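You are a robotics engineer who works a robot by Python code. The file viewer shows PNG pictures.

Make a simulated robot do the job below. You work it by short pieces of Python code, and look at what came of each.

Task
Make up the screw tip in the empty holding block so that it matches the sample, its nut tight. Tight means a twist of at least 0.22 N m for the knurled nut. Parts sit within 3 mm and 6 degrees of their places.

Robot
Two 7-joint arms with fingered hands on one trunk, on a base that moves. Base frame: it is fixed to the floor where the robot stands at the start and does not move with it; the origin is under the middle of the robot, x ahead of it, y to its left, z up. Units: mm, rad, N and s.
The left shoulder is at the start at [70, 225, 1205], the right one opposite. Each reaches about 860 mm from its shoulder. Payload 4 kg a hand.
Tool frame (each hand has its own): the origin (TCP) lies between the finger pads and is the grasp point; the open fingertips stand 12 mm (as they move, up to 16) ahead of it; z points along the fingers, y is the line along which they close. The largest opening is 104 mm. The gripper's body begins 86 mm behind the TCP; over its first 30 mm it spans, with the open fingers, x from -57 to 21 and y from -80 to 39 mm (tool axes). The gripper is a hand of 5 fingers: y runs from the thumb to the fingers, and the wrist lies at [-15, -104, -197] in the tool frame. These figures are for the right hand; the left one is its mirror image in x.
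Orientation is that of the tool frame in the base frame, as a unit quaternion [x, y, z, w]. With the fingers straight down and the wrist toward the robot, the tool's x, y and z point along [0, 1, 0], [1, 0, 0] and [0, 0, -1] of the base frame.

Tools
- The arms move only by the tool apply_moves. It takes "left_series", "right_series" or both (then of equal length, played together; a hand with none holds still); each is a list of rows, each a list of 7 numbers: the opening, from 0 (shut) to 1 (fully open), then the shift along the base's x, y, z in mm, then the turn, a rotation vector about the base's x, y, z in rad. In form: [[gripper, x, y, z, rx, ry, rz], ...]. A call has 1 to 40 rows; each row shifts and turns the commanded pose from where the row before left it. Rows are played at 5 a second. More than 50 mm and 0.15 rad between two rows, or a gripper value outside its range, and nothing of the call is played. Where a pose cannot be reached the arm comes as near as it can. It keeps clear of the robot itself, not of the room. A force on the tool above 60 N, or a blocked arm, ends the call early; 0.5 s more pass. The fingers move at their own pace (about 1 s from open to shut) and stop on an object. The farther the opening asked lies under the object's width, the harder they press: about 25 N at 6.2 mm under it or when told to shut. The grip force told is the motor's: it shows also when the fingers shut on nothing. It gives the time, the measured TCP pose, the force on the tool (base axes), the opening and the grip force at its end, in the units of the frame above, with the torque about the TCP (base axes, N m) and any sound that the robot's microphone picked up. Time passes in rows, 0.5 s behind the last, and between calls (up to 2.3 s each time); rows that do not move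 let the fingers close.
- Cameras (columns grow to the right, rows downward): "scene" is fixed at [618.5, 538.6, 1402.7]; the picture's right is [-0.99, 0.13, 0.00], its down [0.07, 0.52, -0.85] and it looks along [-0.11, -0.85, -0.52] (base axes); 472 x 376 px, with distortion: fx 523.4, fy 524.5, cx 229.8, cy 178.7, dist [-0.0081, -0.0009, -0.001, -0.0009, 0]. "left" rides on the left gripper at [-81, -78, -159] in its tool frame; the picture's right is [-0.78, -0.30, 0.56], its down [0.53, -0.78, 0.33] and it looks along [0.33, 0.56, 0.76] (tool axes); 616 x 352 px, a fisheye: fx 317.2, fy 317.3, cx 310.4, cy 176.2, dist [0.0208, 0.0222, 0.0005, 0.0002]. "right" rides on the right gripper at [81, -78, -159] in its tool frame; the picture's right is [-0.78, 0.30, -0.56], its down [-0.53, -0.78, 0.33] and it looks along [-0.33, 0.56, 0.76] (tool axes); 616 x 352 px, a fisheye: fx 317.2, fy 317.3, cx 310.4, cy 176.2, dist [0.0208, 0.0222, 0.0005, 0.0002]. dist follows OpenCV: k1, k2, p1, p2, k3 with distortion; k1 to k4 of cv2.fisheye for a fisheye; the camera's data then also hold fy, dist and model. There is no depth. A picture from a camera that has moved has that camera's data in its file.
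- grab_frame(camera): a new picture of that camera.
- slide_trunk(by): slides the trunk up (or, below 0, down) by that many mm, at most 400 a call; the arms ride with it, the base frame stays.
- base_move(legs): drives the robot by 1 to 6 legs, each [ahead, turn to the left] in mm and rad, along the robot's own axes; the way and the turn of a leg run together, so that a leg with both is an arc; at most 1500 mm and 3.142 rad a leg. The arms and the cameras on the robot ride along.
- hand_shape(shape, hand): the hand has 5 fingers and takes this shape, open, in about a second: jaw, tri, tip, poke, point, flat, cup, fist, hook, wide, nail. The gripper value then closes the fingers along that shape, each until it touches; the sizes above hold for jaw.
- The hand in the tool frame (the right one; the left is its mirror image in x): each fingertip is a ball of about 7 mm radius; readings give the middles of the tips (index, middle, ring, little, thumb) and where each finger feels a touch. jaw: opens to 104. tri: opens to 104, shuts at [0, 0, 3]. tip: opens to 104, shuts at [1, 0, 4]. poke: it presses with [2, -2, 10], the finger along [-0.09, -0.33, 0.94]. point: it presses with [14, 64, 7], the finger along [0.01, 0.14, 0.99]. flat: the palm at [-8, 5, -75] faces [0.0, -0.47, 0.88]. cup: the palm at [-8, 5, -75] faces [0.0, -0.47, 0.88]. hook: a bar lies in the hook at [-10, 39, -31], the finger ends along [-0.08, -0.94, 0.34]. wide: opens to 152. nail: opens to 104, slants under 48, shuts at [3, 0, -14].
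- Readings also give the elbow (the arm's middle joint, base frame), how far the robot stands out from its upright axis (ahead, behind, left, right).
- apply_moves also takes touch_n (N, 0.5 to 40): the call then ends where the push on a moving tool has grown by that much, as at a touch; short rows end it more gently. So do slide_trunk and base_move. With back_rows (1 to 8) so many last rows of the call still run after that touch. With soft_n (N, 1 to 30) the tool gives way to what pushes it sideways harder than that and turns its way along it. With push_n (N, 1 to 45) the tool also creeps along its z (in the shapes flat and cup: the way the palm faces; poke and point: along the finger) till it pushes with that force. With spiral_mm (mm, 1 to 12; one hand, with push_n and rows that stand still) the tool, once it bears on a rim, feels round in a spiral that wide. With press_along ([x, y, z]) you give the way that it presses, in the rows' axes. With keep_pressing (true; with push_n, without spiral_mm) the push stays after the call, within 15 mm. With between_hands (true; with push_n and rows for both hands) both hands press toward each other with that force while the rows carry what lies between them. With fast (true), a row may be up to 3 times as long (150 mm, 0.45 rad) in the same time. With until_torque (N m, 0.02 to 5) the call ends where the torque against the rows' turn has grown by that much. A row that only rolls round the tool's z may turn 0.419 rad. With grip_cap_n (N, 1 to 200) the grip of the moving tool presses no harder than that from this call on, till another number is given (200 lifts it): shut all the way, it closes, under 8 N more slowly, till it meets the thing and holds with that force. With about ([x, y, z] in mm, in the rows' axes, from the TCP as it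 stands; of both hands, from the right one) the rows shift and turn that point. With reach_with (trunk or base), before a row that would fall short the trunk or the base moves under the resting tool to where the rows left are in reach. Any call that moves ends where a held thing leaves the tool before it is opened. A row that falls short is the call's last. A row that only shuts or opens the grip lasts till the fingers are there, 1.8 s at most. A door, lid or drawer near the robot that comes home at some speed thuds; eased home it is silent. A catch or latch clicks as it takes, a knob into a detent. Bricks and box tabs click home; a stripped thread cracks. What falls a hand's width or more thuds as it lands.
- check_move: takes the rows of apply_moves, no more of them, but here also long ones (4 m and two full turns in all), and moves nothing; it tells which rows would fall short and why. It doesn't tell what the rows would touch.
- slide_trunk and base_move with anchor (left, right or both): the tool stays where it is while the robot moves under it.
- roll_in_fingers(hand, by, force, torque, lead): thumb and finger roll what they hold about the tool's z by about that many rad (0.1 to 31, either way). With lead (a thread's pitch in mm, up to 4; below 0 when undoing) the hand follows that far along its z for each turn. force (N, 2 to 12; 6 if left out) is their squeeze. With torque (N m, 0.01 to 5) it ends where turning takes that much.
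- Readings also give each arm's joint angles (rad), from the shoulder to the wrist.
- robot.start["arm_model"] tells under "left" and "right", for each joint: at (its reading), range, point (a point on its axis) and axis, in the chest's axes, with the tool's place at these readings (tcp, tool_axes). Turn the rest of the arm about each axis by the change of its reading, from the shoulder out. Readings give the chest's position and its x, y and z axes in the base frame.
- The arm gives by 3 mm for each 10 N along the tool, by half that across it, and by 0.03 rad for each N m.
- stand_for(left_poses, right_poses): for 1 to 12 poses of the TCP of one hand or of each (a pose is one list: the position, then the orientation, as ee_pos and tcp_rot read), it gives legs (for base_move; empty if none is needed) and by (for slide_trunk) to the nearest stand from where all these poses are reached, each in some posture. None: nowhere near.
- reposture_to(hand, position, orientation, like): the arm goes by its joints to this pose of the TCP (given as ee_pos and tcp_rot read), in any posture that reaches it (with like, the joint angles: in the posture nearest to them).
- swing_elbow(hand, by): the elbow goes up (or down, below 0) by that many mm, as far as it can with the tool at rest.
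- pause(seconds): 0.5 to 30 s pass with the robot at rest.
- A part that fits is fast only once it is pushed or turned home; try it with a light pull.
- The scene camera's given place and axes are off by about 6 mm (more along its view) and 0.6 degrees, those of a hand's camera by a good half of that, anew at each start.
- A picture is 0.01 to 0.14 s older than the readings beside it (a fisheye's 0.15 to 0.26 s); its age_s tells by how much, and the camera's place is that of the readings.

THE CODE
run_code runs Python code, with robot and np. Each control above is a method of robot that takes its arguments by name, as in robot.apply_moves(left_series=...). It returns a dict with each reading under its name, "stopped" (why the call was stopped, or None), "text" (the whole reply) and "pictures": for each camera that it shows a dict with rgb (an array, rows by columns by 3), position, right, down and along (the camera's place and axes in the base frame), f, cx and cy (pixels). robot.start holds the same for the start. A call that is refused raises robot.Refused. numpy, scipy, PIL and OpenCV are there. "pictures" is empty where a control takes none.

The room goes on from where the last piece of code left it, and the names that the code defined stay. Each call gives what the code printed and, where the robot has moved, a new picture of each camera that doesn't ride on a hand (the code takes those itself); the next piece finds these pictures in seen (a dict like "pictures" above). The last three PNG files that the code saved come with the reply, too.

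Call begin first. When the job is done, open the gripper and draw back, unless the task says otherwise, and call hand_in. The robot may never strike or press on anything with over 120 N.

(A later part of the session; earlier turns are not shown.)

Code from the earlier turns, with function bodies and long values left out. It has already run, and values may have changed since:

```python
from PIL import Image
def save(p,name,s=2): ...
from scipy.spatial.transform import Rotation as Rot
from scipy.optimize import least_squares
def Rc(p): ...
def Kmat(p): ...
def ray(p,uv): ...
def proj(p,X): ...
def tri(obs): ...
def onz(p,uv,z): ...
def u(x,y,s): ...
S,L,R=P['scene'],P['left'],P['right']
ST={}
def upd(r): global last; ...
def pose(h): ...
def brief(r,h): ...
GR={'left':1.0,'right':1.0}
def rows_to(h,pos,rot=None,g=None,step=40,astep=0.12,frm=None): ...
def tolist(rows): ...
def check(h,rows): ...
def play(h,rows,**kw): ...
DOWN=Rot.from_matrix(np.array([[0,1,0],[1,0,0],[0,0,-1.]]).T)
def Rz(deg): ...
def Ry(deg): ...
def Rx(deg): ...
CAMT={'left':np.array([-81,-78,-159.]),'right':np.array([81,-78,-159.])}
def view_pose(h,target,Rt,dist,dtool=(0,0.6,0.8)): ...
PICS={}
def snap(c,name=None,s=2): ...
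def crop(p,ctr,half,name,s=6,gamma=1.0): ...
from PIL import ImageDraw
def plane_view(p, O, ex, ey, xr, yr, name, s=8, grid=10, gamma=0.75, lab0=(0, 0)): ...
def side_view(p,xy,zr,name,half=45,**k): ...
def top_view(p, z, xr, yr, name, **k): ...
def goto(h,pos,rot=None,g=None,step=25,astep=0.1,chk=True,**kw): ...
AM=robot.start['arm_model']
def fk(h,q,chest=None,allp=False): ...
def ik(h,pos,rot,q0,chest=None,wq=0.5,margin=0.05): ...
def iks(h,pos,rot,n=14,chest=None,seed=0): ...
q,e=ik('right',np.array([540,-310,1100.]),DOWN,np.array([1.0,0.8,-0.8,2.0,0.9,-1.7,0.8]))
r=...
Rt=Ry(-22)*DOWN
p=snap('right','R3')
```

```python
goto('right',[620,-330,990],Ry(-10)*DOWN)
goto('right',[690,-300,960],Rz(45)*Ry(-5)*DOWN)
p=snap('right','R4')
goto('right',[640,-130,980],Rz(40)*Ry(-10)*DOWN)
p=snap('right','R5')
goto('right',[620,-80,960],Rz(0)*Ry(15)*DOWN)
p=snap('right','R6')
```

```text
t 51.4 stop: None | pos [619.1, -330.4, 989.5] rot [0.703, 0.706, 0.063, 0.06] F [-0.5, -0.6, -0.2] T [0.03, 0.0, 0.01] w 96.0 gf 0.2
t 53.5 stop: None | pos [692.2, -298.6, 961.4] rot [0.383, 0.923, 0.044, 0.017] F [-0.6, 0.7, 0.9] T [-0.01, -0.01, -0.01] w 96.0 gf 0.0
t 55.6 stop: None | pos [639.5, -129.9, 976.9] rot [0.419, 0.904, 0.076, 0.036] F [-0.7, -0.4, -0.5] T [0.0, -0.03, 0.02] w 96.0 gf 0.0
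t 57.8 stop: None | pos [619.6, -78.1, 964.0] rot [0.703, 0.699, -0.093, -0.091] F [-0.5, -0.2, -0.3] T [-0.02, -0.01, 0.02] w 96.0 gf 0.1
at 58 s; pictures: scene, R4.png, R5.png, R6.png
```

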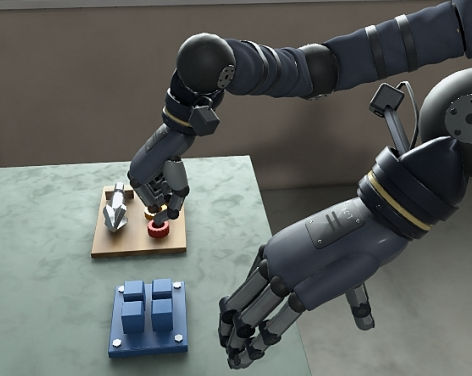

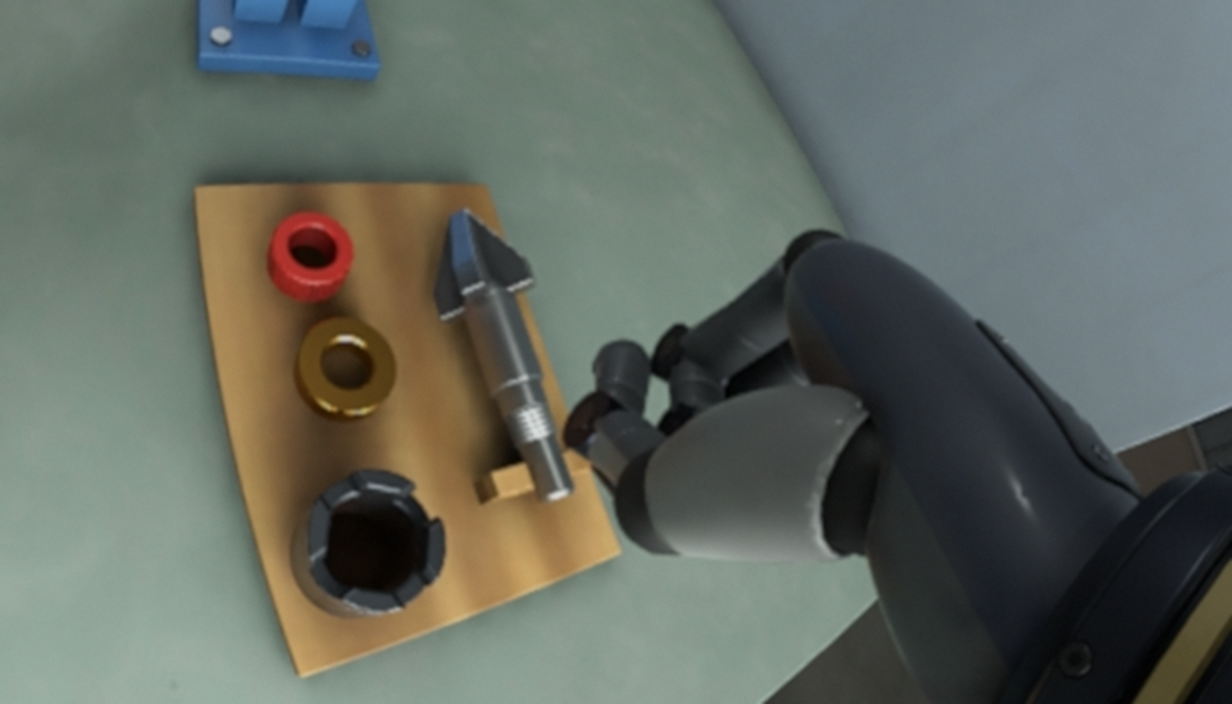

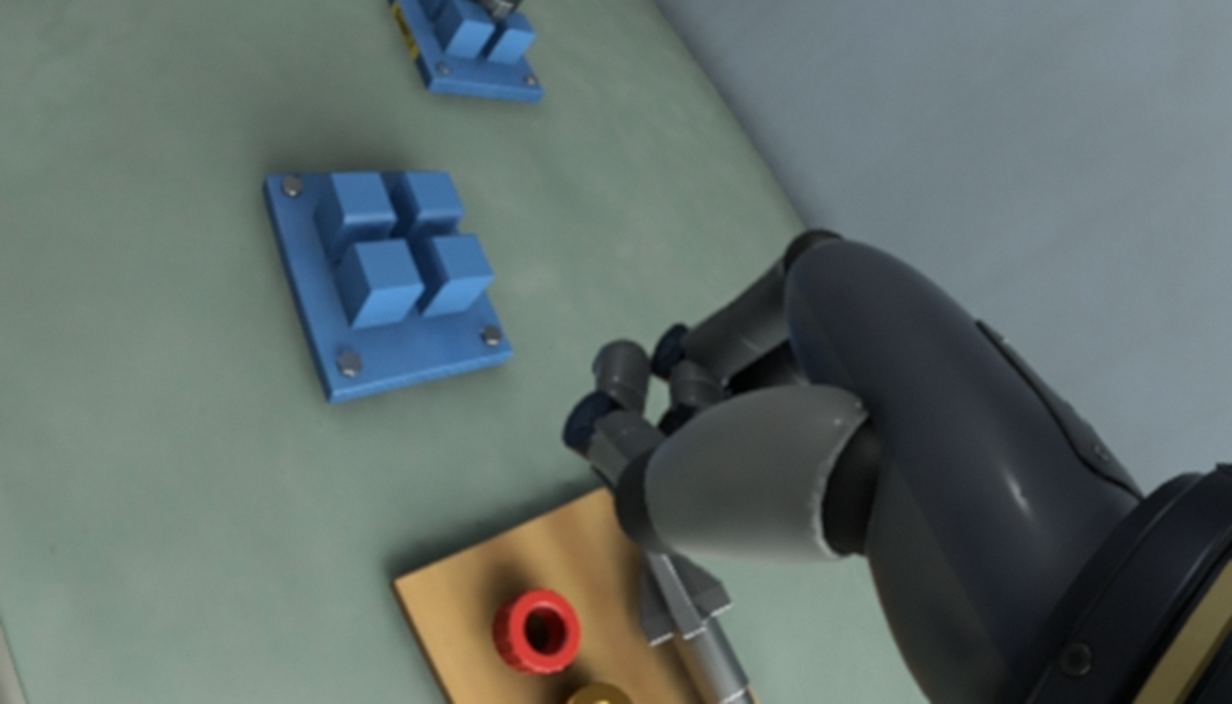

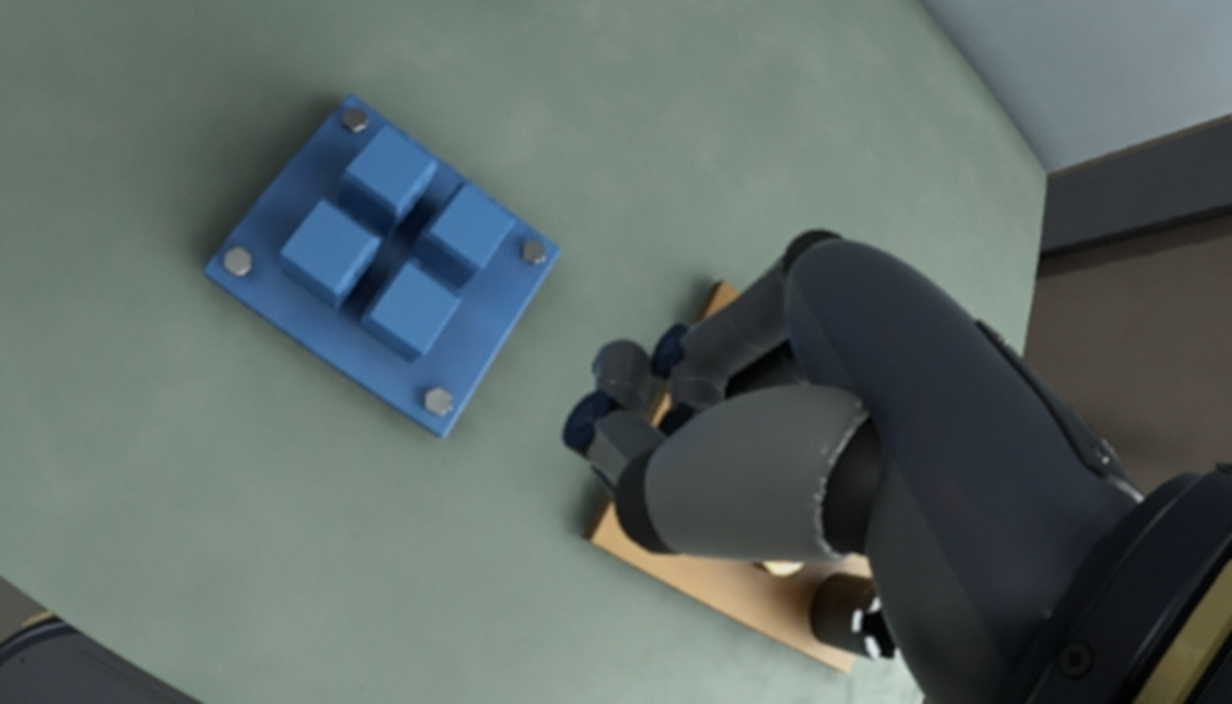

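```python
PICS['S0']=S; PICS['L0']=L; PICS['R0']=R
OB={
'S0':dict(B1=(537,1014),B2=(531,856),B3=(350,1028),B4=(364,868),T1=(559,742),T3=(274,762),N=(475,672),G=(467,627)),
'L0':dict(B1=(812,344),B2=(934,268),B3=(767,260),B4=(877,188),T1=(1059,214),T3=(938,90),N=(1068,126),G=(1117,90),S4=(612,222),S2=(638,285),ST=(479,211)),
'R0':dict(B1=(155,82),B2=(246,152),B4=(307,95),T1=(324,233),T3=(424,124),T2=(533,380),T4=(599,256),N=(405,217),G=(458,254)),
'L1':dict(S1=(794,430),S2=(927,352),S4=(877,274),S3=(761,348),ST=(743,221),B3=(1113,322),B1=(1199,426)),
'L3':dict(S1=(825,586),S2=(1113,427),S4=(1004,306),S3=(792,436)),
'L4':dict(S1=(770,508),S2=(1034,508),S4=(1060,319)),
'L5':dict(S1=(785,410),S2=(982,292),S4=(885,154),S3=(712,266),ST=(741,130)),
'L6':dict(B1=(744,380),B2=(965,243),B3=(652,217),B4=(849,83),S4=(397,145),T1=(1170,157)),
'L7':dict(B1=(842,378),B2=(930,152),B3=(677,326),S1=(407,666)),
'L8':dict(B1=(691,344),B2=(923,329),B4=(939,163),S1=(527,206),S2=(624,176),S4=(660,95),T3=(1151,47)),
'R1':dict(T1=(133,257),T2=(526,519),T3=(352,11),T4=(672,256),N=(276,219),G=(384,286)),
'R2':dict(T2=(424,639),T3=(216,14),T4=(621,313),N=(105,306),G=(235,380)),
'R3':dict(T3=(191,84),T4=(514,316),N=(103,190),G=(217,276)),
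'R4':dict(B2=(220,36),B4=(361,48),T1=(195,187),T3=(487,184),T2=(301,675),T4=(621,552),N=(312,246),G=(346,362)),
'R5':dict(B1=(291,186),B2=(348,363),B4=(490,335),S2=(444,69),S4=(531,80),T1=(395,582),N=(544,630)),
'R6':dict(B1=(237,261),B2=(438,401),B3=(354,119),B4=(533,252),T1=(590,540),T3=(724,281)),
}
def blob(p,uv,r):
    a=p['rgb'].astype(float); x,y=uv
    for it in range(3):
        Y,X=np.mgrid[int(y-r-1):int(y+r+3),int(x-r-1):int(x+r+3)]
        ok=(X>=0)&(Y>=0)&(X<a.shape[1])&(Y<a.shape[0]); X=X[ok];Y=Y[ok]
        c=a[Y,X]; s=(c[:,2]-c[:,0])/(c[:,2]+c[:,0]+10)
        rr=np.hypot(X-x,Y-y); bg=np.median(s[(rr>r-1)&(rr<r+1)]); fg=np.percentile(s[rr<r],10)
        w=np.clip((bg-s)/(bg-fg)*2-0.5,0,1)*(rr<r)
        x,y=(w*X).sum()/w.sum(),(w*Y).sum()/w.sum()
    return x,y
obs=[]
for n,d in OB.items():
    for k,uv in d.items():
        obs.append([n,k,np.array(u(*uv,3 if n[0]=='S' else 2))])
names=sorted({o[1] for o in obs}); pn=list(OB)
X0={k:tri([(PICS[o[0]],o[2]) for o in obs if o[1]==k])[0] for k in names}
def corr(p,c,w=None):
    q=dict(p); M=Rc(p)
    pos=p['position']+c[:3]@M
    M2=(M.T@Rot.from_rotvec(c[3:6]).as_matrix()).T
    if w is not None:
        pos=pos+w[:3]; M2=(Rot.from_rotvec(w[3:]).as_matrix()@M2.T).T
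    q['position']=pos; q['right'],q['down'],q['along']=M2; return q
def unpack(x):
    C={'L':x[0:6],'R':x[6:12],'S':x[12:18]}
    X={k:x[18+3*i:21+3*i] for i,k in enumerate(names)}
    o=18+3*len(names); W={n:x[o+6*i:o+6*i+6] for i,n in enumerate(pn)}
    return C,X,W
def res(x):
    C,X,W=unpack(x); r=[]
    for n in pn:
        oo=[o for o in obs if o[0]==n]; q=corr(PICS[n],C[n[0]],W[n])
        e=proj(q,np.array([X[o[1]] for o in oo]))-np.array([o[2] for o in oo])
        r+=list((e/0.45).ravel())
        r+=list(W[n][:3]/0.4)+list(W[n][3:]/0.0015)
    for k in 'LR': r+=list(C[k][:3]/2.5)+list(C[k][3:]/0.005)
    r+=list(C['S'][:3]/5)+list(C['S'][3:]/0.008)
    zs=np.array([X[k][2] for k in names if k[0] in 'BS' and k!='ST']); r+=list((zs-zs.mean())/0.2)
    zs=np.array([X[k][2] for k in names if k[0]=='T']); r+=list((zs-zs.mean())/0.2)
    return np.array(r)
x0=np.r_[np.zeros(18),np.concatenate([X0[k] for k in names]),np.zeros(6*len(pn))]
sol=least_squares(res,x0,loss='soft_l1',x_scale='jac',max_nfev=30)
CC,XX,WW=unpack(sol.x)
print('rms',np.sqrt(np.mean(sol.fun**2)))
for k in CC: print(k,CC[k][:3],np.degrees(CC[k][3:]))
for k in XX: print(k,XX[k])
for n in pn: print(n,WW[n][:3],WW[n][3:]*1000)
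cov=np.linalg.inv(sol.jac.T@sol.jac); print(np.sqrt(np.diag(cov))[:27])
```

```text
rms 0.9237483743483378
L [1.56 0.59 1.35] [ 0.04  0.03 -0.15]
R [-0.1   2.85  7.18] [ 0.16  0.03 -0.07]
S [-1.93  1.19  5.78] [0.08 0.08 0.31]
B1 [626.39  61.33 873.95]
B2 [623.66 -37.19 874.07]
B3 [704.5   58.87 874.03]
B4 [701.73 -39.31 874.08]
G [ 651.01 -223.92  881.49]
N [ 647.57 -173.62  885.97]
S1 [761.76 258.04 874.1 ]
S2 [759.09 159.5  873.94]
S3 [840.2  255.6  874.01]
S4 [837.24 157.3  874.16]
ST [ 801.05  207.63 1003.75]
T1 [ 605.65 -128.84  869.04]
T2 [ 600.6  -327.6   869.12]
T3 [ 754.5  -132.78  869.17]
T4 [ 748.95 -331.82  869.12]
S0 [ 0.01 -0.02 -0.02] [-0.06 -0.1  -0.12]
L0 [ 0.19  0.2  -0.03] [ 1.18 -1.37  0.49]
R0 [-0.02 -0.2   0.3 ] [-0.55 -1.27 -0.02]
L1 [-0.42 -0.55  0.03] [-1.51  6.   -0.61]
L3 [ 0.36 -0.02  0.41] [ 0.24 -1.53 -0.22]
L4 [ 0.22 -0.76  0.  ] [-0.88 -0.5  -2.08]
L5 [-0.16  0.88 -0.39] [1.14 1.48 0.86]
L6 [ 0.35 -0.29  0.5 ] [-0.94 -4.04 -0.36]
L7 [-0.05  0.16 -0.19] [-0.12  0.86  3.23]
L8 [-0.39  0.29 -0.24] [ 3.43  3.65 -0.5 ]
R1 [ 1.62 -0.01 -0.06] [-0.14 -1.16 -0.78]
R2 [-0.47  0.36  0.05] [ 0.84  0.92 -0.36]
R3 [ 0.02 -0.32  0.04] [-0.67 -0.61  0.17]
R4 [-0.06 -0.08 -0.37] [-0.65  1.98 -4.24]
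R5 [0.09 0.44 0.04] [ 1.03 -0.3   1.15]
R6 [-0.34 -0.03  0.02] [-0.42  1.4   3.2 ]
[0.77 0.9  0.84 0.   0.   0.   0.99 0.96 0.83 0.   0.   0.   3.46 3.66
 3.42 0.   0.   0.01 0.56 0.63 0.9  0.58 0.64 0.89 0.63 0.66 0.9 ]
at 58 s; pictures: none, as the robot has not moved
```

```python
def res(x):
    C,X,W=unpack(x); r=[]
    for n in pn:
        oo=[o for o in obs if o[0]==n]; q=corr(PICS[n],C[n[0]],W[n])
        e=proj(q,np.array([X[o[1]] for o in oo]))-np.array([o[2] for o in oo])
        r+=list((e/0.4).ravel())
        r+=list(W[n][:3]/0.7)+list(W[n][3:]/0.0028)
    for k in 'LR': r+=list(C[k][:3]/np.array([2.5,2.5,4]))+list(C[k][3:]/0.005)
    r+=list(C['S'][:3]/np.array([4,4,8]))+list(C['S'][3:]/0.008)
    zs=np.array([X[k][2] for k in names if k[0] in 'BS' and k!='ST']); r+=list((zs-zs.mean())/0.2)
    zs=np.array([X[k][2] for k in names if k[0]=='T']); r+=list((zs-zs.mean())/0.2)
    return np.array(r)
sol=least_squares(res,sol.x,loss='soft_l1',f_scale=2,x_scale='jac',max_nfev=30)
CC,XX,WW=unpack(sol.x)
print('rms',np.sqrt(np.mean(sol.fun**2)))
for k in CC: print(k,CC[k][:3],np.degrees(CC[k][3:]))
for k in XX: print(k,XX[k])
cov=np.linalg.inv(sol.jac.T@sol.jac); print(np.sqrt(np.diag(cov))[:27])
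def cal(p,c): return corr(p,CC[c[0].upper()])
PC={n:corr(PICS[n],CC[n[0]],WW[n]) for n in pn}
def draw_circ(im,org,s,uv,r,col):
    d=ImageDraw.Draw(im); x=(uv[0]-org[0]+.5)*s; y=(uv[1]-org[1]+.5)*s
    d.ellipse([x-r*s,y-r*s,x+r*s,y+r*s],outline=col)
ims=[]
for h,p in (('right',R),('left',L)):
    P_=np.array(robot.start[h+'_ee_pos']); R_=Rot.from_quat(robot.start[h+'_tcp_rot'])
    im=crop(p,(330,245),(75,107),'t.png',5,0.7); org=(255,138)
    for t in robot.start[h+'_fingertips']:
        X=P_+R_.apply(t); d=np.linalg.norm(X-p['position'])
        draw_circ(im,org,5,proj(p,X),7*317/d,'red'); draw_circ(im,org,5,proj(cal(p,h),X),7*317/d,'lime')
    ims.append(im)
def hcat(ims,name):
    W=sum(i.width for i in ims);H=max(i.height for i in ims); o=Image.new('RGB',(W,H)); x=0
    for i in ims: o.paste(i,(x,0)); x+=i.width
    o.save(name)
hcat(ims,'c1.png')
import os; os.remove('t.png')
```

```text
rms 0.8040410352333348
L [1.19 0.15 1.12] [ 0.04  0.04 -0.13]
R [0.77 2.29 6.86] [ 0.09 -0.07 -0.02]
S [-1.94  1.79  7.63] [0.12 0.05 0.34]
B1 [626.5   61.24 874.84]
B2 [623.82 -37.19 874.92]
B3 [704.51  58.78 874.89]
B4 [701.88 -39.35 874.9 ]
G [ 650.99 -223.83  882.2 ]
N [ 647.67 -173.48  886.72]
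S1 [761.97 257.71 874.97]
S2 [759.25 159.32 874.73]
S3 [840.16 255.24 874.87]
S4 [837.3  157.05 875.05]
ST [ 800.94  207.46 1004.5 ]
T1 [ 605.84 -128.74  869.79]
T2 [ 600.32 -327.28  869.87]
T3 [ 754.54 -132.79  869.86]
T4 [ 748.44 -331.75  869.87]
[0.81 0.89 0.91 0.   0.   0.   1.07 0.92 0.93 0.   0.   0.   2.8  3.07
 3.03 0.   0.   0.   0.63 0.74 0.99 0.64 0.74 0.98 0.69 0.76 1.  ]
t.png origin 255 138 scale 5
t.png origin 255 138 scale 5
at 58 s; pictures: c1.png
```

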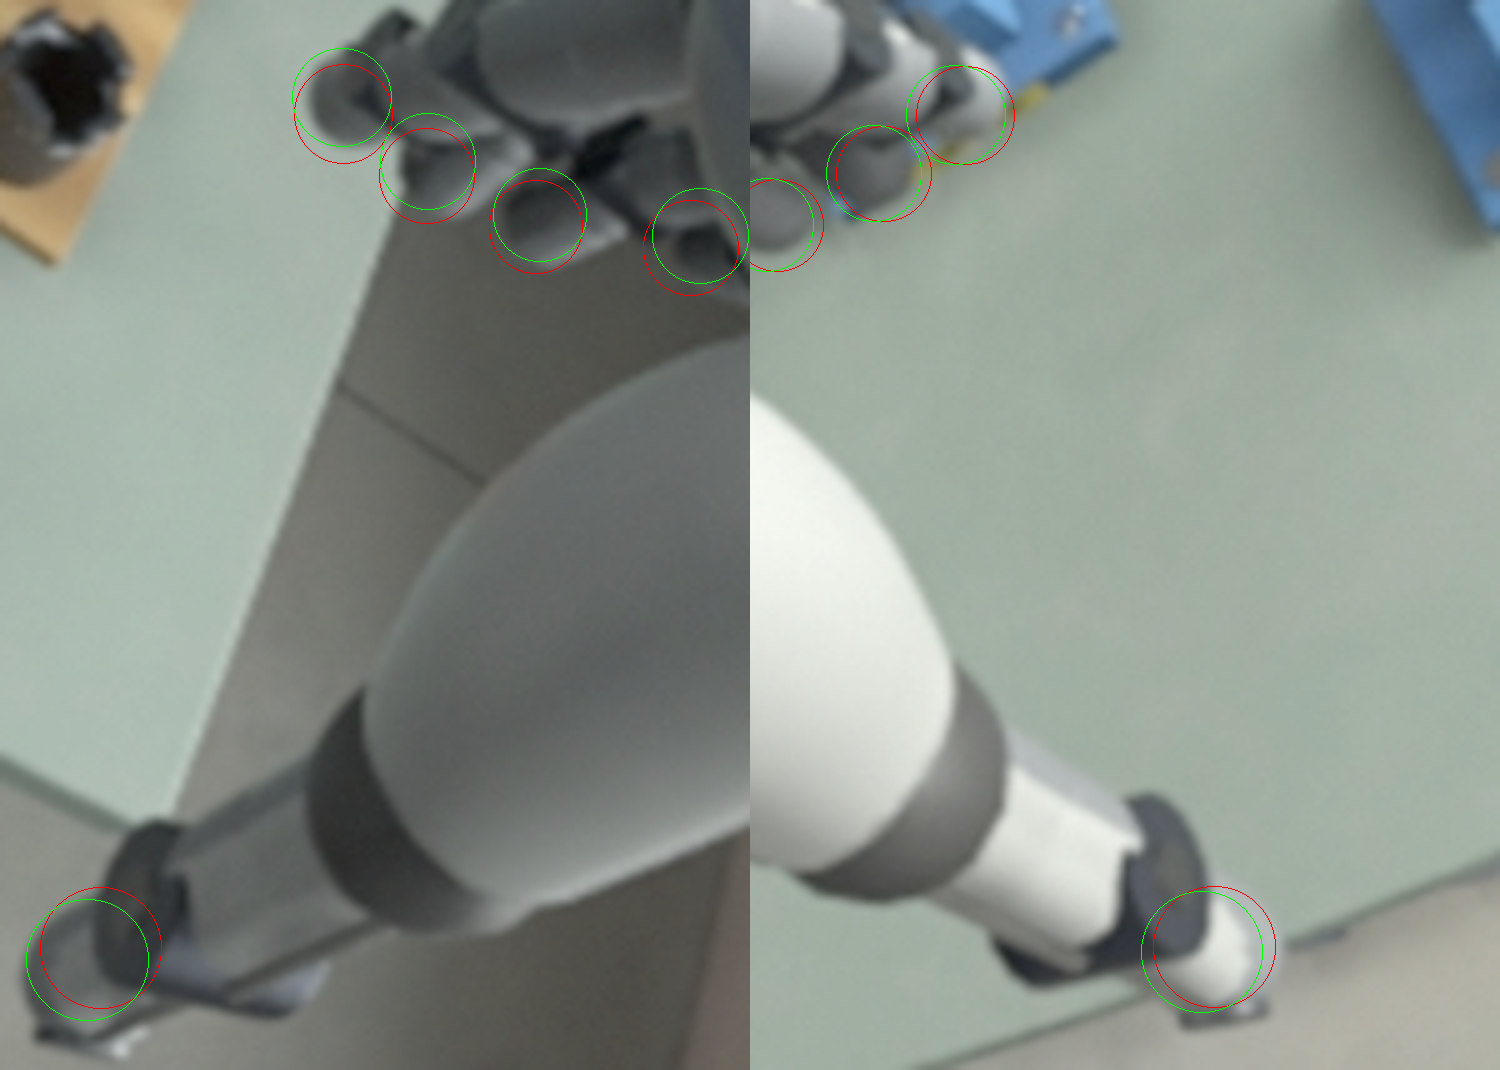

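```python
BC=np.mean([XX[k] for k in ('B1','B2','B3','B4')],0); SC=np.mean([XX[k] for k in ('S1','S2','S3','S4')],0); print(BC,SC)
print('post corner',tri([(PC['L6'],u(759,337,2)),(PC['L7'],u(812,293,2)),(PC['L8'],u(692,281,2)),(PC['R6'],u(281,253,2))]))
print('post corner',tri([(PC['L6'],u(918,235,2)),(PC['L8'],u(842,263,2)),(PC['R6'],u(421,353,2)),(PC['R5'],u(371,290,2))]))
hcat([top_view(PC[n],904,(620,710),(-35,55),None,s=7) for n in ('L6','R6')],'c1.png')
hcat([side_view(PC[n],SC[:2],(870,1015),None,half=35,s=7) for n in ('L3','L4','L6')],'c2.png')
hcat([top_view(PC[n],890,(690,755),(-310,-150),None,s=6) for n in ('R2','R1','R3','R4')],'c3.png')
```

```text
[664.18  10.87 874.89] [799.67 207.33 874.91]
post corner (array([633.79,  43.61, 903.06]), [array([-1.3, -1.8]), array([ 1.5, -1.4]), array([-0.3,  1.6]), array([-0.6, -0.8])])
post corner (array([631.06, -19.41, 904.95]), [array([-0.7, -0.2]), array([ 0.5, -0.3]), array([0.5, 0.4]), array([-0.7, -0.4])])
at 58 s; pictures: c1.png, c2.png, c3.png
```

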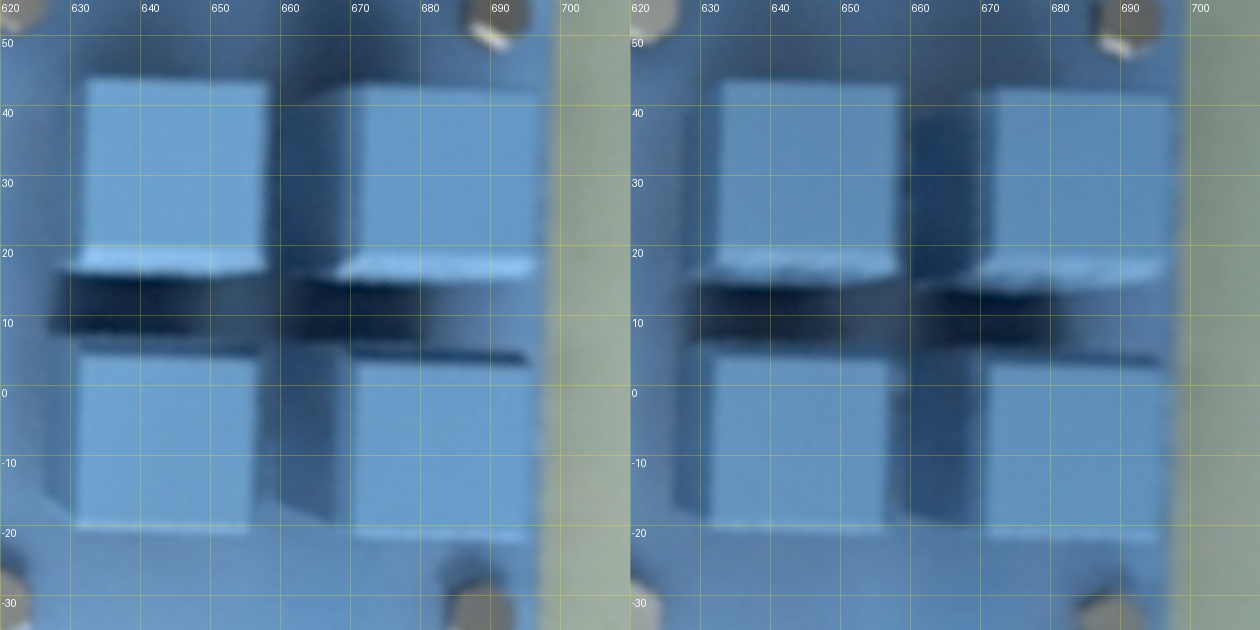

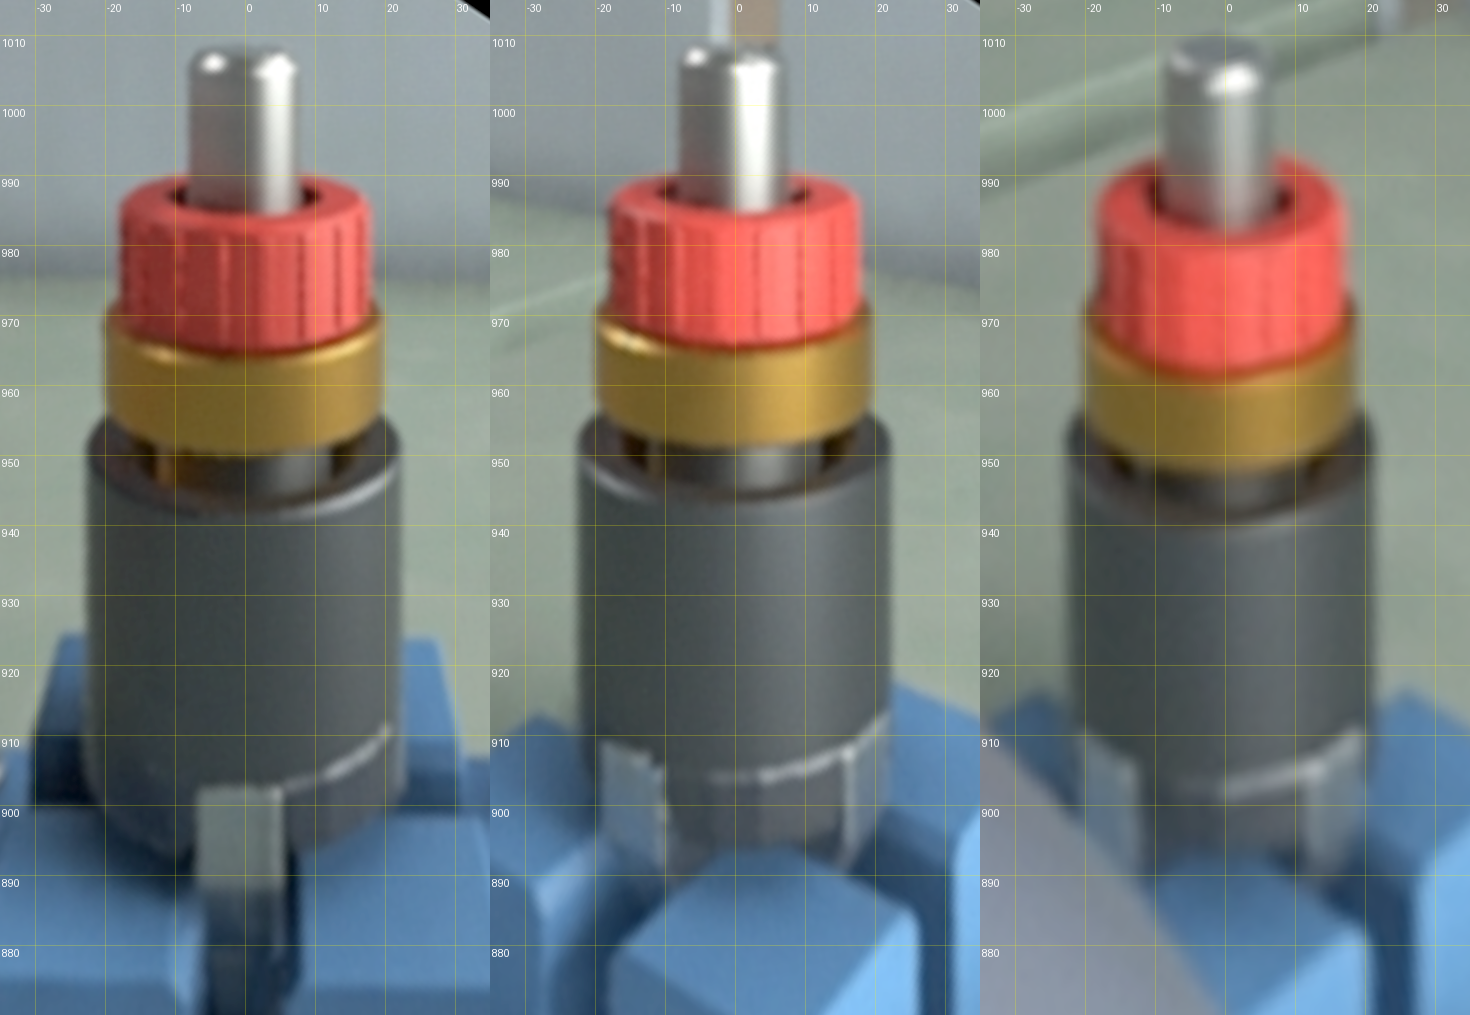

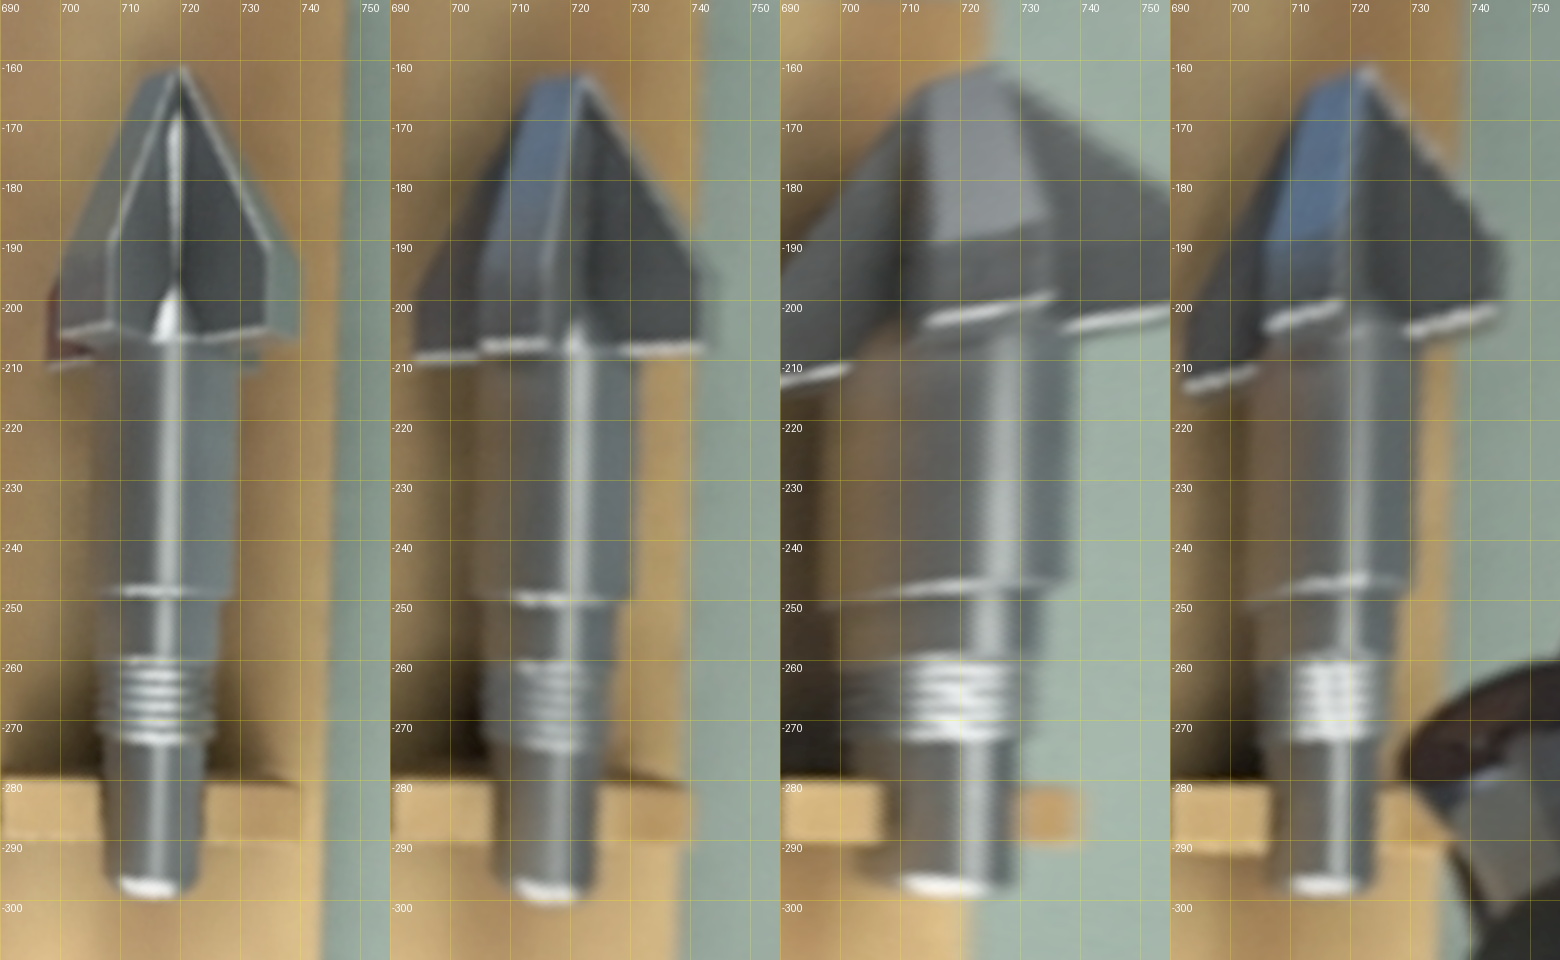

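```python
print('edge',onz(PC['S0'],u(790,600,3),860),onz(PC['S0'],u(930,1120,3),860),onz(PC['S0'],u(700,468,3),860))
goto('right',[620,-200,1040],DOWN)
for sh in ('tri','tip','nail'):
    r=upd(robot.hand_shape(shape=sh,hand='right')); print(sh,r['right_fingertips'],r['right_grip_width'])
r=upd(robot.hand_shape(shape='tri',hand='right'))
print(ST['right_joint angles'])
for a in (15,25,35):
    print('a',a)
    q,e=ik('right',np.array([717.5,-234,893]),Rx(a)*DOWN,np.array(ST['right_joint angles'])); print(q,e)
    Rf=Rz(43.3)*Rx(-90+a)*DOWN
    for z in (1000,942):
        q,e=ik('right',np.array([664,11,z]),Rf,q); P_,R_,pts=fk('right',q,allp=True); print(q,e,'elbow',pts[3],'wrist',pts[5],'cam',P_+R_.apply(CAMT['right']))
```

```text
edge [ 455.2  -259.13  860.  ] [469.44 125.73 860.  ] [ 487.09 -433.64  860.  ]
t 59.4 stop: None | pos [620.8, -204.1, 1041.1] rot [0.707, 0.707, 0.002, 0.001] F [0.8, 0.5, 0.0] T [-0.01, -0.01, -0.01] w 96.0 gf 0.0
tri [[9.6, 54.2, 6.1], [-8.5, 52.0, 5.5], [-25.1, -7.7, -57.3], [-35.6, -10.0, -63.5], [2.4, -57.4, 1.9]] 95.3
tip [[0.2, 57.3, 2.1], [-10.3, -4.0, -43.8], [-24.6, -6.8, -56.2], [-37.0, -8.0, -62.0], [0.5, -59.2, 2.2]] 101.8
nail [[0.2, 57.3, 2.1], [-9.7, -2.9, -47.3], [-24.6, -6.8, -56.2], [-37.0, -8.0, -62.0], [0.5, -59.2, 2.2]] 101.8
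[1.119, 0.658, -0.824, 1.726, 0.78, -1.59, 0.733]
a 15
[ 0.98  0.56 -0.82  1.13  0.94 -0.99  0.43] 0.012733505253212792
[ 1.25  0.06 -1.61  1.42 -0.1  -1.52  0.25] 0.0014921125520229812 elbow [ 384.21 -223.75 1102.34] wrist [ 459.99   75.28 1065.57] cam [487.53  84.54 962.91]
[ 1.17  0.03 -1.67  1.32 -0.18 -1.46  0.34] 0.00029562961476239583 elbow [ 373.87 -215.35 1075.59] wrist [ 459.99   75.28 1007.57] cam [487.53  84.54 904.91]
a 25
[ 0.92  0.55 -0.69  1.07  1.09 -0.96  0.31] 0.003281225460595906
[ 1.22  0.08 -1.47  1.45 -0.01 -1.48  0.21] 0.001642304915366974 elbow [ 381.59 -232.96 1095.  ] wrist [ 469.74   64.93 1096.99] cam [484.93  87.29 993.79]
[ 1.14  0.07 -1.53  1.37 -0.09 -1.41  0.29] 0.0002583780347235322 elbow [ 371.29 -228.14 1069.44] wrist [ 469.74   64.93 1038.99] cam [484.93  87.29 935.79]
a 35
[ 0.87  0.53 -0.58  1.    1.26 -0.94  0.19] 0.0142690855382729
[ 1.2   0.1  -1.34  1.46  0.11 -1.45  0.18] 0.0018136544792674365 elbow [ 379.93 -240.26 1091.19] wrist [ 483.09   50.76 1125.47] cam [ 486.05   86.11 1024.85]
[ 1.12  0.1  -1.4   1.4   0.03 -1.37  0.25] 0.0002326515056219907 elbow [ 369.31 -238.31 1065.73] wrist [ 483.09   50.76 1067.47] cam [486.05  86.11 966.85]
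at 63 s; pictures: scene
```

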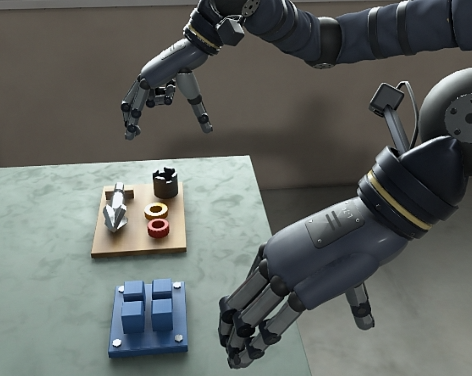

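```python
A=20
Rpick=Rz(-1.6)*Rx(A)*DOWN
goto('right',[717,-236,960],Rpick,g=0.25)
r=play('right',[[0.25,0,0,0,0,0,0]]*2); print(r['right_fingertips'])
r=play('right',[[0.46,0,0,0,0,0,0]]*2); print(r['right_fingertips'])
def tips(h):
    P_,R_=pose(h); return P_+R_.apply(np.array(ST[h+'_fingertips']))
print(tips('right'))
p=snap('right','R7')
```

```text
t 64.9 stop: None | pos [716.6, -233.3, 958.8] rot [0.704, 0.689, 0.125, -0.119] F [-0.3, 0.3, -0.1] T [-0.03, 0.0, -0.02] w 25.5 gf 0.1
t 65.5 stop: None | pos [716.5, -233.3, 958.4] rot [0.704, 0.689, 0.125, -0.119] F [0.0, 1.1, -0.3] T [-0.04, -0.01, 0.0] w 24.4 gf 0.1
[[8.9, 19.8, 4.1], [-8.5, 20.8, 4.1], [-24.3, -6.9, -54.7], [-36.5, -8.0, -62.0], [0.4, -21.0, 2.7]]
t 66.7 stop: None | pos [716.7, -233.5, 958.4] rot [0.704, 0.689, 0.125, -0.119] F [0.5, 0.7, 0.8] T [-0.02, -0.01, 0.0] w 45.0 gf 0.1
[[9.6, 31.1, 4.1], [-9.7, 30.8, 4.7], [-24.3, -6.9, -54.7], [-36.5, -8.0, -62.0], [-0.1, -32.1, 3.1]]
[[ 748.03 -223.78  957.95]
 [ 747.36 -241.71  950.83]
 [ 708.67 -274.78 1001.55]
 [ 707.25 -288.71 1004.26]
 [ 684.64 -231.82  955.3 ]]
at 67 s; pictures: scene, R7.png
```

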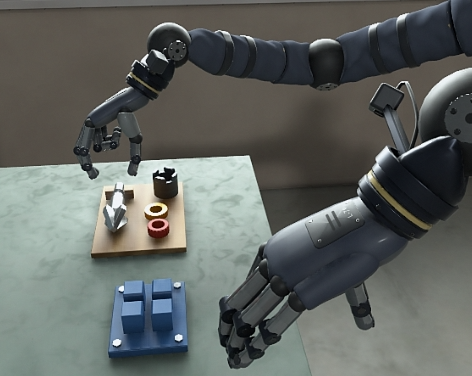

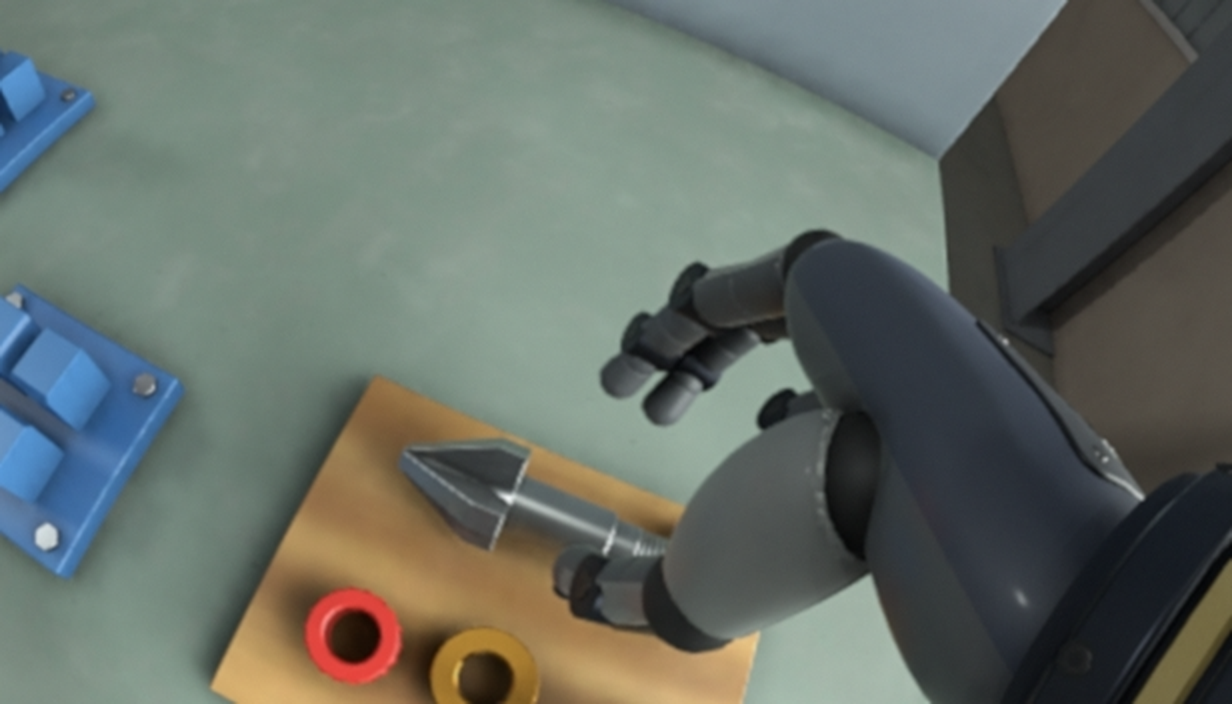

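```python
EST={h:pose(h) for h in ('left','right')}
def reset_est(h): EST[h]=pose(h)
def after(h,rows,r,exact=True,k=0.45):
    p0,R0=EST[h]
    for w in rows: p0=p0+np.array(w[1:4]); R0=Rot.from_rotvec(w[4:7])*R0
    pm,Rm=pose(h); dp=pm-p0; dr=(Rm*R0.inv()).as_rotvec()
    if r.get('stopped') or not exact or np.linalg.norm(dp)>5 or np.linalg.norm(dr)>0.03: EST[h]=(pm,Rm)
    else:
        moved=np.abs(np.array(rows)[:,1:]).sum()>1e-6
        if moved: EST[h]=(p0+k*dp,Rot.from_rotvec(k*dr)*R0)
    print('   resid',dp,np.degrees(dr),'est',EST[h][0])
def play(h,rows,**kw):
    r=upd(robot.apply_moves(**{h+'_series':tolist(rows)},**kw)); GR[h]=rows[-1][0]; brief(r,h)
    for k in r:
        if 'sound' in k or 'touch' in k or 'heard' in k: print('   ',k,r[k])
    after(h,rows,r,exact=not any(k in kw for k in('push_n','soft_n','about')))
    return r
def goto(h,pos,rot=None,g=None,step=25,astep=0.1,chk=True,**kw):
    rows=rows_to(h,pos,rot,g,step,astep,frm=EST[h])
    if chk:
        r=robot.check_move(**{h+'_series':tolist(rows)})
        if 'every row is in reach' not in r['text']:
            print(r['text']); raise Exception('not in reach')
    return play(h,rows,**kw)
goto('right',[717.3,-231,915],Rpick,step=12,touch_n=4)
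r=goto('right',[717.3,-231,891],Rpick,step=6,touch_n=4)
print(r['text'])
print(tips('right'))
p=snap('right','R8')
```

```text
t 68.9 stop: None | pos [717.2, -231.4, 913.2] rot [0.707, 0.685, 0.125, -0.123] F [1.0, -0.1, -0.4] T [0.03, -0.03, 0.01] w 45.0 gf 0.1
   resid [-0.1 -0.4 -1.8] [ 0.21  0.15 -0.18] est [ 717.25 -231.18  914.19]
t 70.2 stop: None | pos [717.9, -230.4, 892.1] rot [0.708, 0.685, 0.125, -0.123] F [-0.2, 0.6, 0.0] T [-0.03, 0.03, -0.02] w 45.0 gf 0.0
   resid [0.6 0.6 1.1] [ 0.19  0.16 -0.26] est [ 717.57 -230.73  891.49]
time: 70.2
left_ee_pos: [517.7, 218.9, 1048.3]
left_tcp_rot: [0.705, 0.709, -0.002, 0.001]
left_force: [-0.5, -0.3, -0.2]
left_torque: [-0.02, 0.01, -0.02]
left_grip_width: 103.6
left_grasp_force: 0.1
left_shape: jaw
left_fingertips: [[-5.8, 58.1, 2.9], [10.4, 59.1, 4.0], [28.8, 60.4, 0.7], [43.2, 56.5, -18.9], [0.2, -59.0, 1.6]]
left_joint angles: [0.918, 0.784, -0.611, 2.126, 0.819, -1.789, 0.834]
left_elbow: [272.8, 450.4, 1069.6]
right_ee_pos: [717.9, -230.4, 892.1]
right_tcp_rot: [0.708, 0.685, 0.125, -0.123]
right_force: [-0.2, 0.6, 0.0]
right_torque: [-0.03, 0.03, -0.02]
right_grip_width: 45.0
right_grasp_force: 0.0
right_shape: tri
right_fingertips: [[9.6, 31.1, 4.1], [-9.7, 30.8, 4.7], [-24.3, -6.9, -54.7], [-36.5, -8.0, -62.0], [-0.1, -32.1, 3.1]]
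right_joint angles: [0.918, 0.531, -0.695, 1.119, 0.941, -0.998, 0.414]
right_elbow: [308.1, -382.2, 1039.6]
right joints allow a turn about the tool's z of: [1.571, -0.873]
trunk travel left (down, up): [-700.0, 240.0]
robot x, y, heading: [-0.2, 0.4, 0.002]
stands out: [783.0, 270.0, 529.0, 458.0]
chest position: [0.7, -0.3, 1206.4]
chest axes: [[1.0, 0.0, -0.0002], [0.0, 1.0, 0.0], [0.0002, 0.0, 1.0]]
[[ 749.32 -220.99  891.47]
 [ 748.42 -238.88  884.25]
 [ 709.77 -271.84  935.07]
 [ 708.23 -285.77  937.72]
 [ 685.84 -228.38  889.25]]
at 70 s; pictures: scene, R8.png
```

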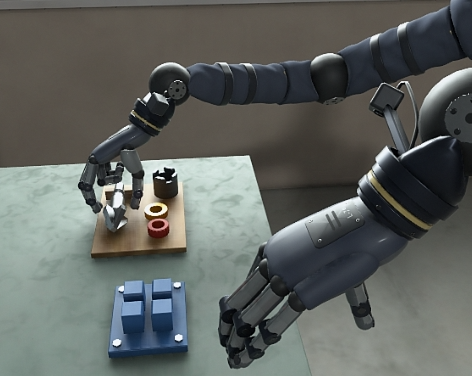

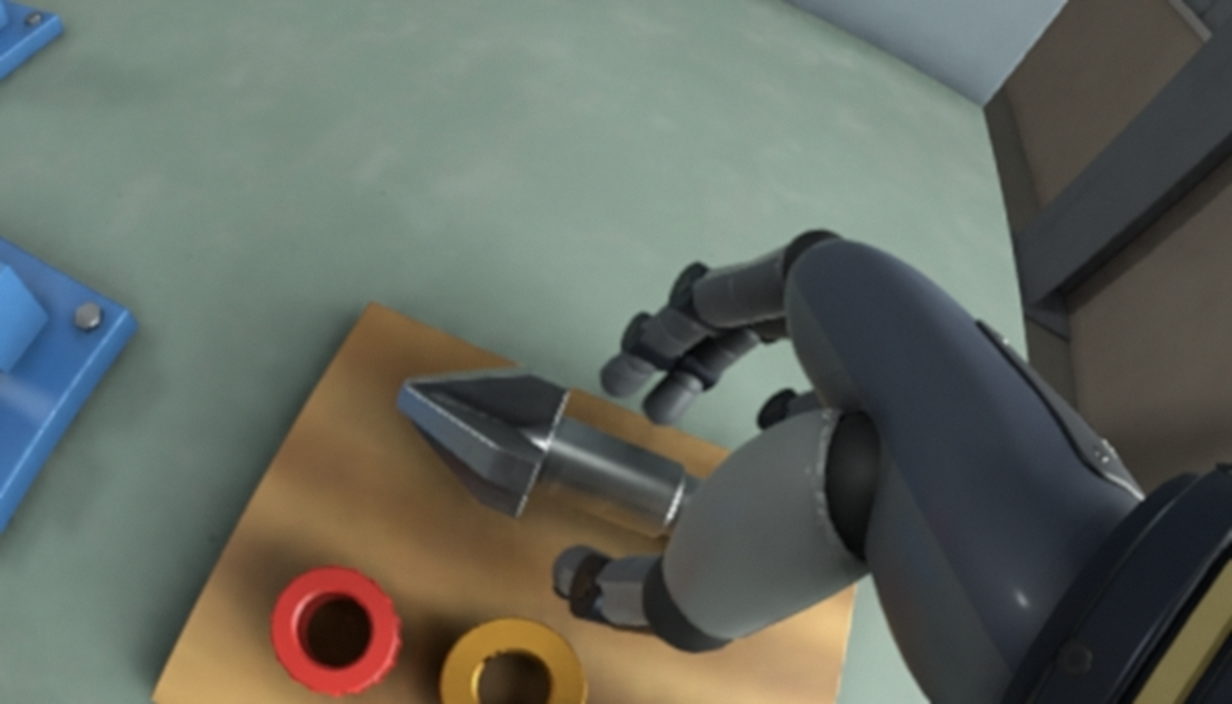

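```python
r=play('right',[[0.33,0,0,0,0,0,0],[0.28,0,0,0,0,0,0]])
r=play('right',[[0.0,0,0,0,0,0,0]]*2,grip_cap_n=30)
print({k:v for k,v in r.items() if k.startswith('right') and ('finger' in k or 'touch' in k)})
p=snap('right','R9')
r=play('right',[[0,0,0,3,0,0,0]]*5+[[0,0,0,0,0,0,0]]*3)
print({k:v for k,v in r.items() if k.startswith('right') and ('finger' in k or 'touch' in k)})
p=snap('right','R10')
```

```text
t 71.5 stop: None | pos [717.4, -230.4, 892.1] rot [0.708, 0.685, 0.125, -0.123] F [-0.3, -0.4, 1.0] T [-0.01, -0.02, -0.02] w 28.1 gf 0.0
   resid [-0.17  0.33  0.61] [ 0.11  0.09 -0.14] est [ 717.57 -230.73  891.49]
t 73.0 stop: None | pos [717.6, -230.2, 891.7] rot [0.707, 0.684, 0.126, -0.123] F [1.0, 0.1, 0.1] T [0.03, -0.07, 0.0] w 16.9 gf 24.7
    right_touch [[9.0, 11.7, 4.2], [-9.3, 11.6, 3.1], None, None, [-0.2, -11.6, 3.1]]
   resid [0.03 0.53 0.21] [ 0.21  0.01 -0.16] est [ 717.57 -230.73  891.49]
{'right_fingertips': [[9.0, 16.2, 4.6], [-8.4, 16.2, 4.0], [-25.1, -7.2, -61.7], [-35.8, -7.1, -67.4], [-0.8, -16.3, 3.5]], 'right_touch': [[9.0, 11.7, 4.2], [-9.3, 11.6, 3.1], None, None, [-0.2, -11.6, 3.1]]}
t 75.4 stop: None | pos [716.9, -229.9, 906.9] rot [0.708, 0.684, 0.125, -0.123] F [0.4, 0.2, -4.4] T [-0.05, 0.0, -0.03] w 16.6 gf 25.2
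    right_touch [[8.2, 11.7, 4.7], [-9.1, 11.7, 2.7], None, None, [-0.9, -12.1, 3.1]]
   resid [-0.67  0.83  0.41] [ 0.12  0.1  -0.23] est [ 717.27 -230.36  906.68]
{'right_fingertips': [[9.0, 16.2, 4.6], [-8.4, 16.2, 4.0], [-25.1, -4.4, -65.4], [-36.3, -5.0, -71.5], [-0.4, -16.0, 2.3]], 'right_touch': [[8.2, 11.7, 4.7], [-9.1, 11.7, 2.7], None, None, [-0.9, -12.1, 3.1]]}
at 75 s; pictures: scene, R9.png, R10.png
```

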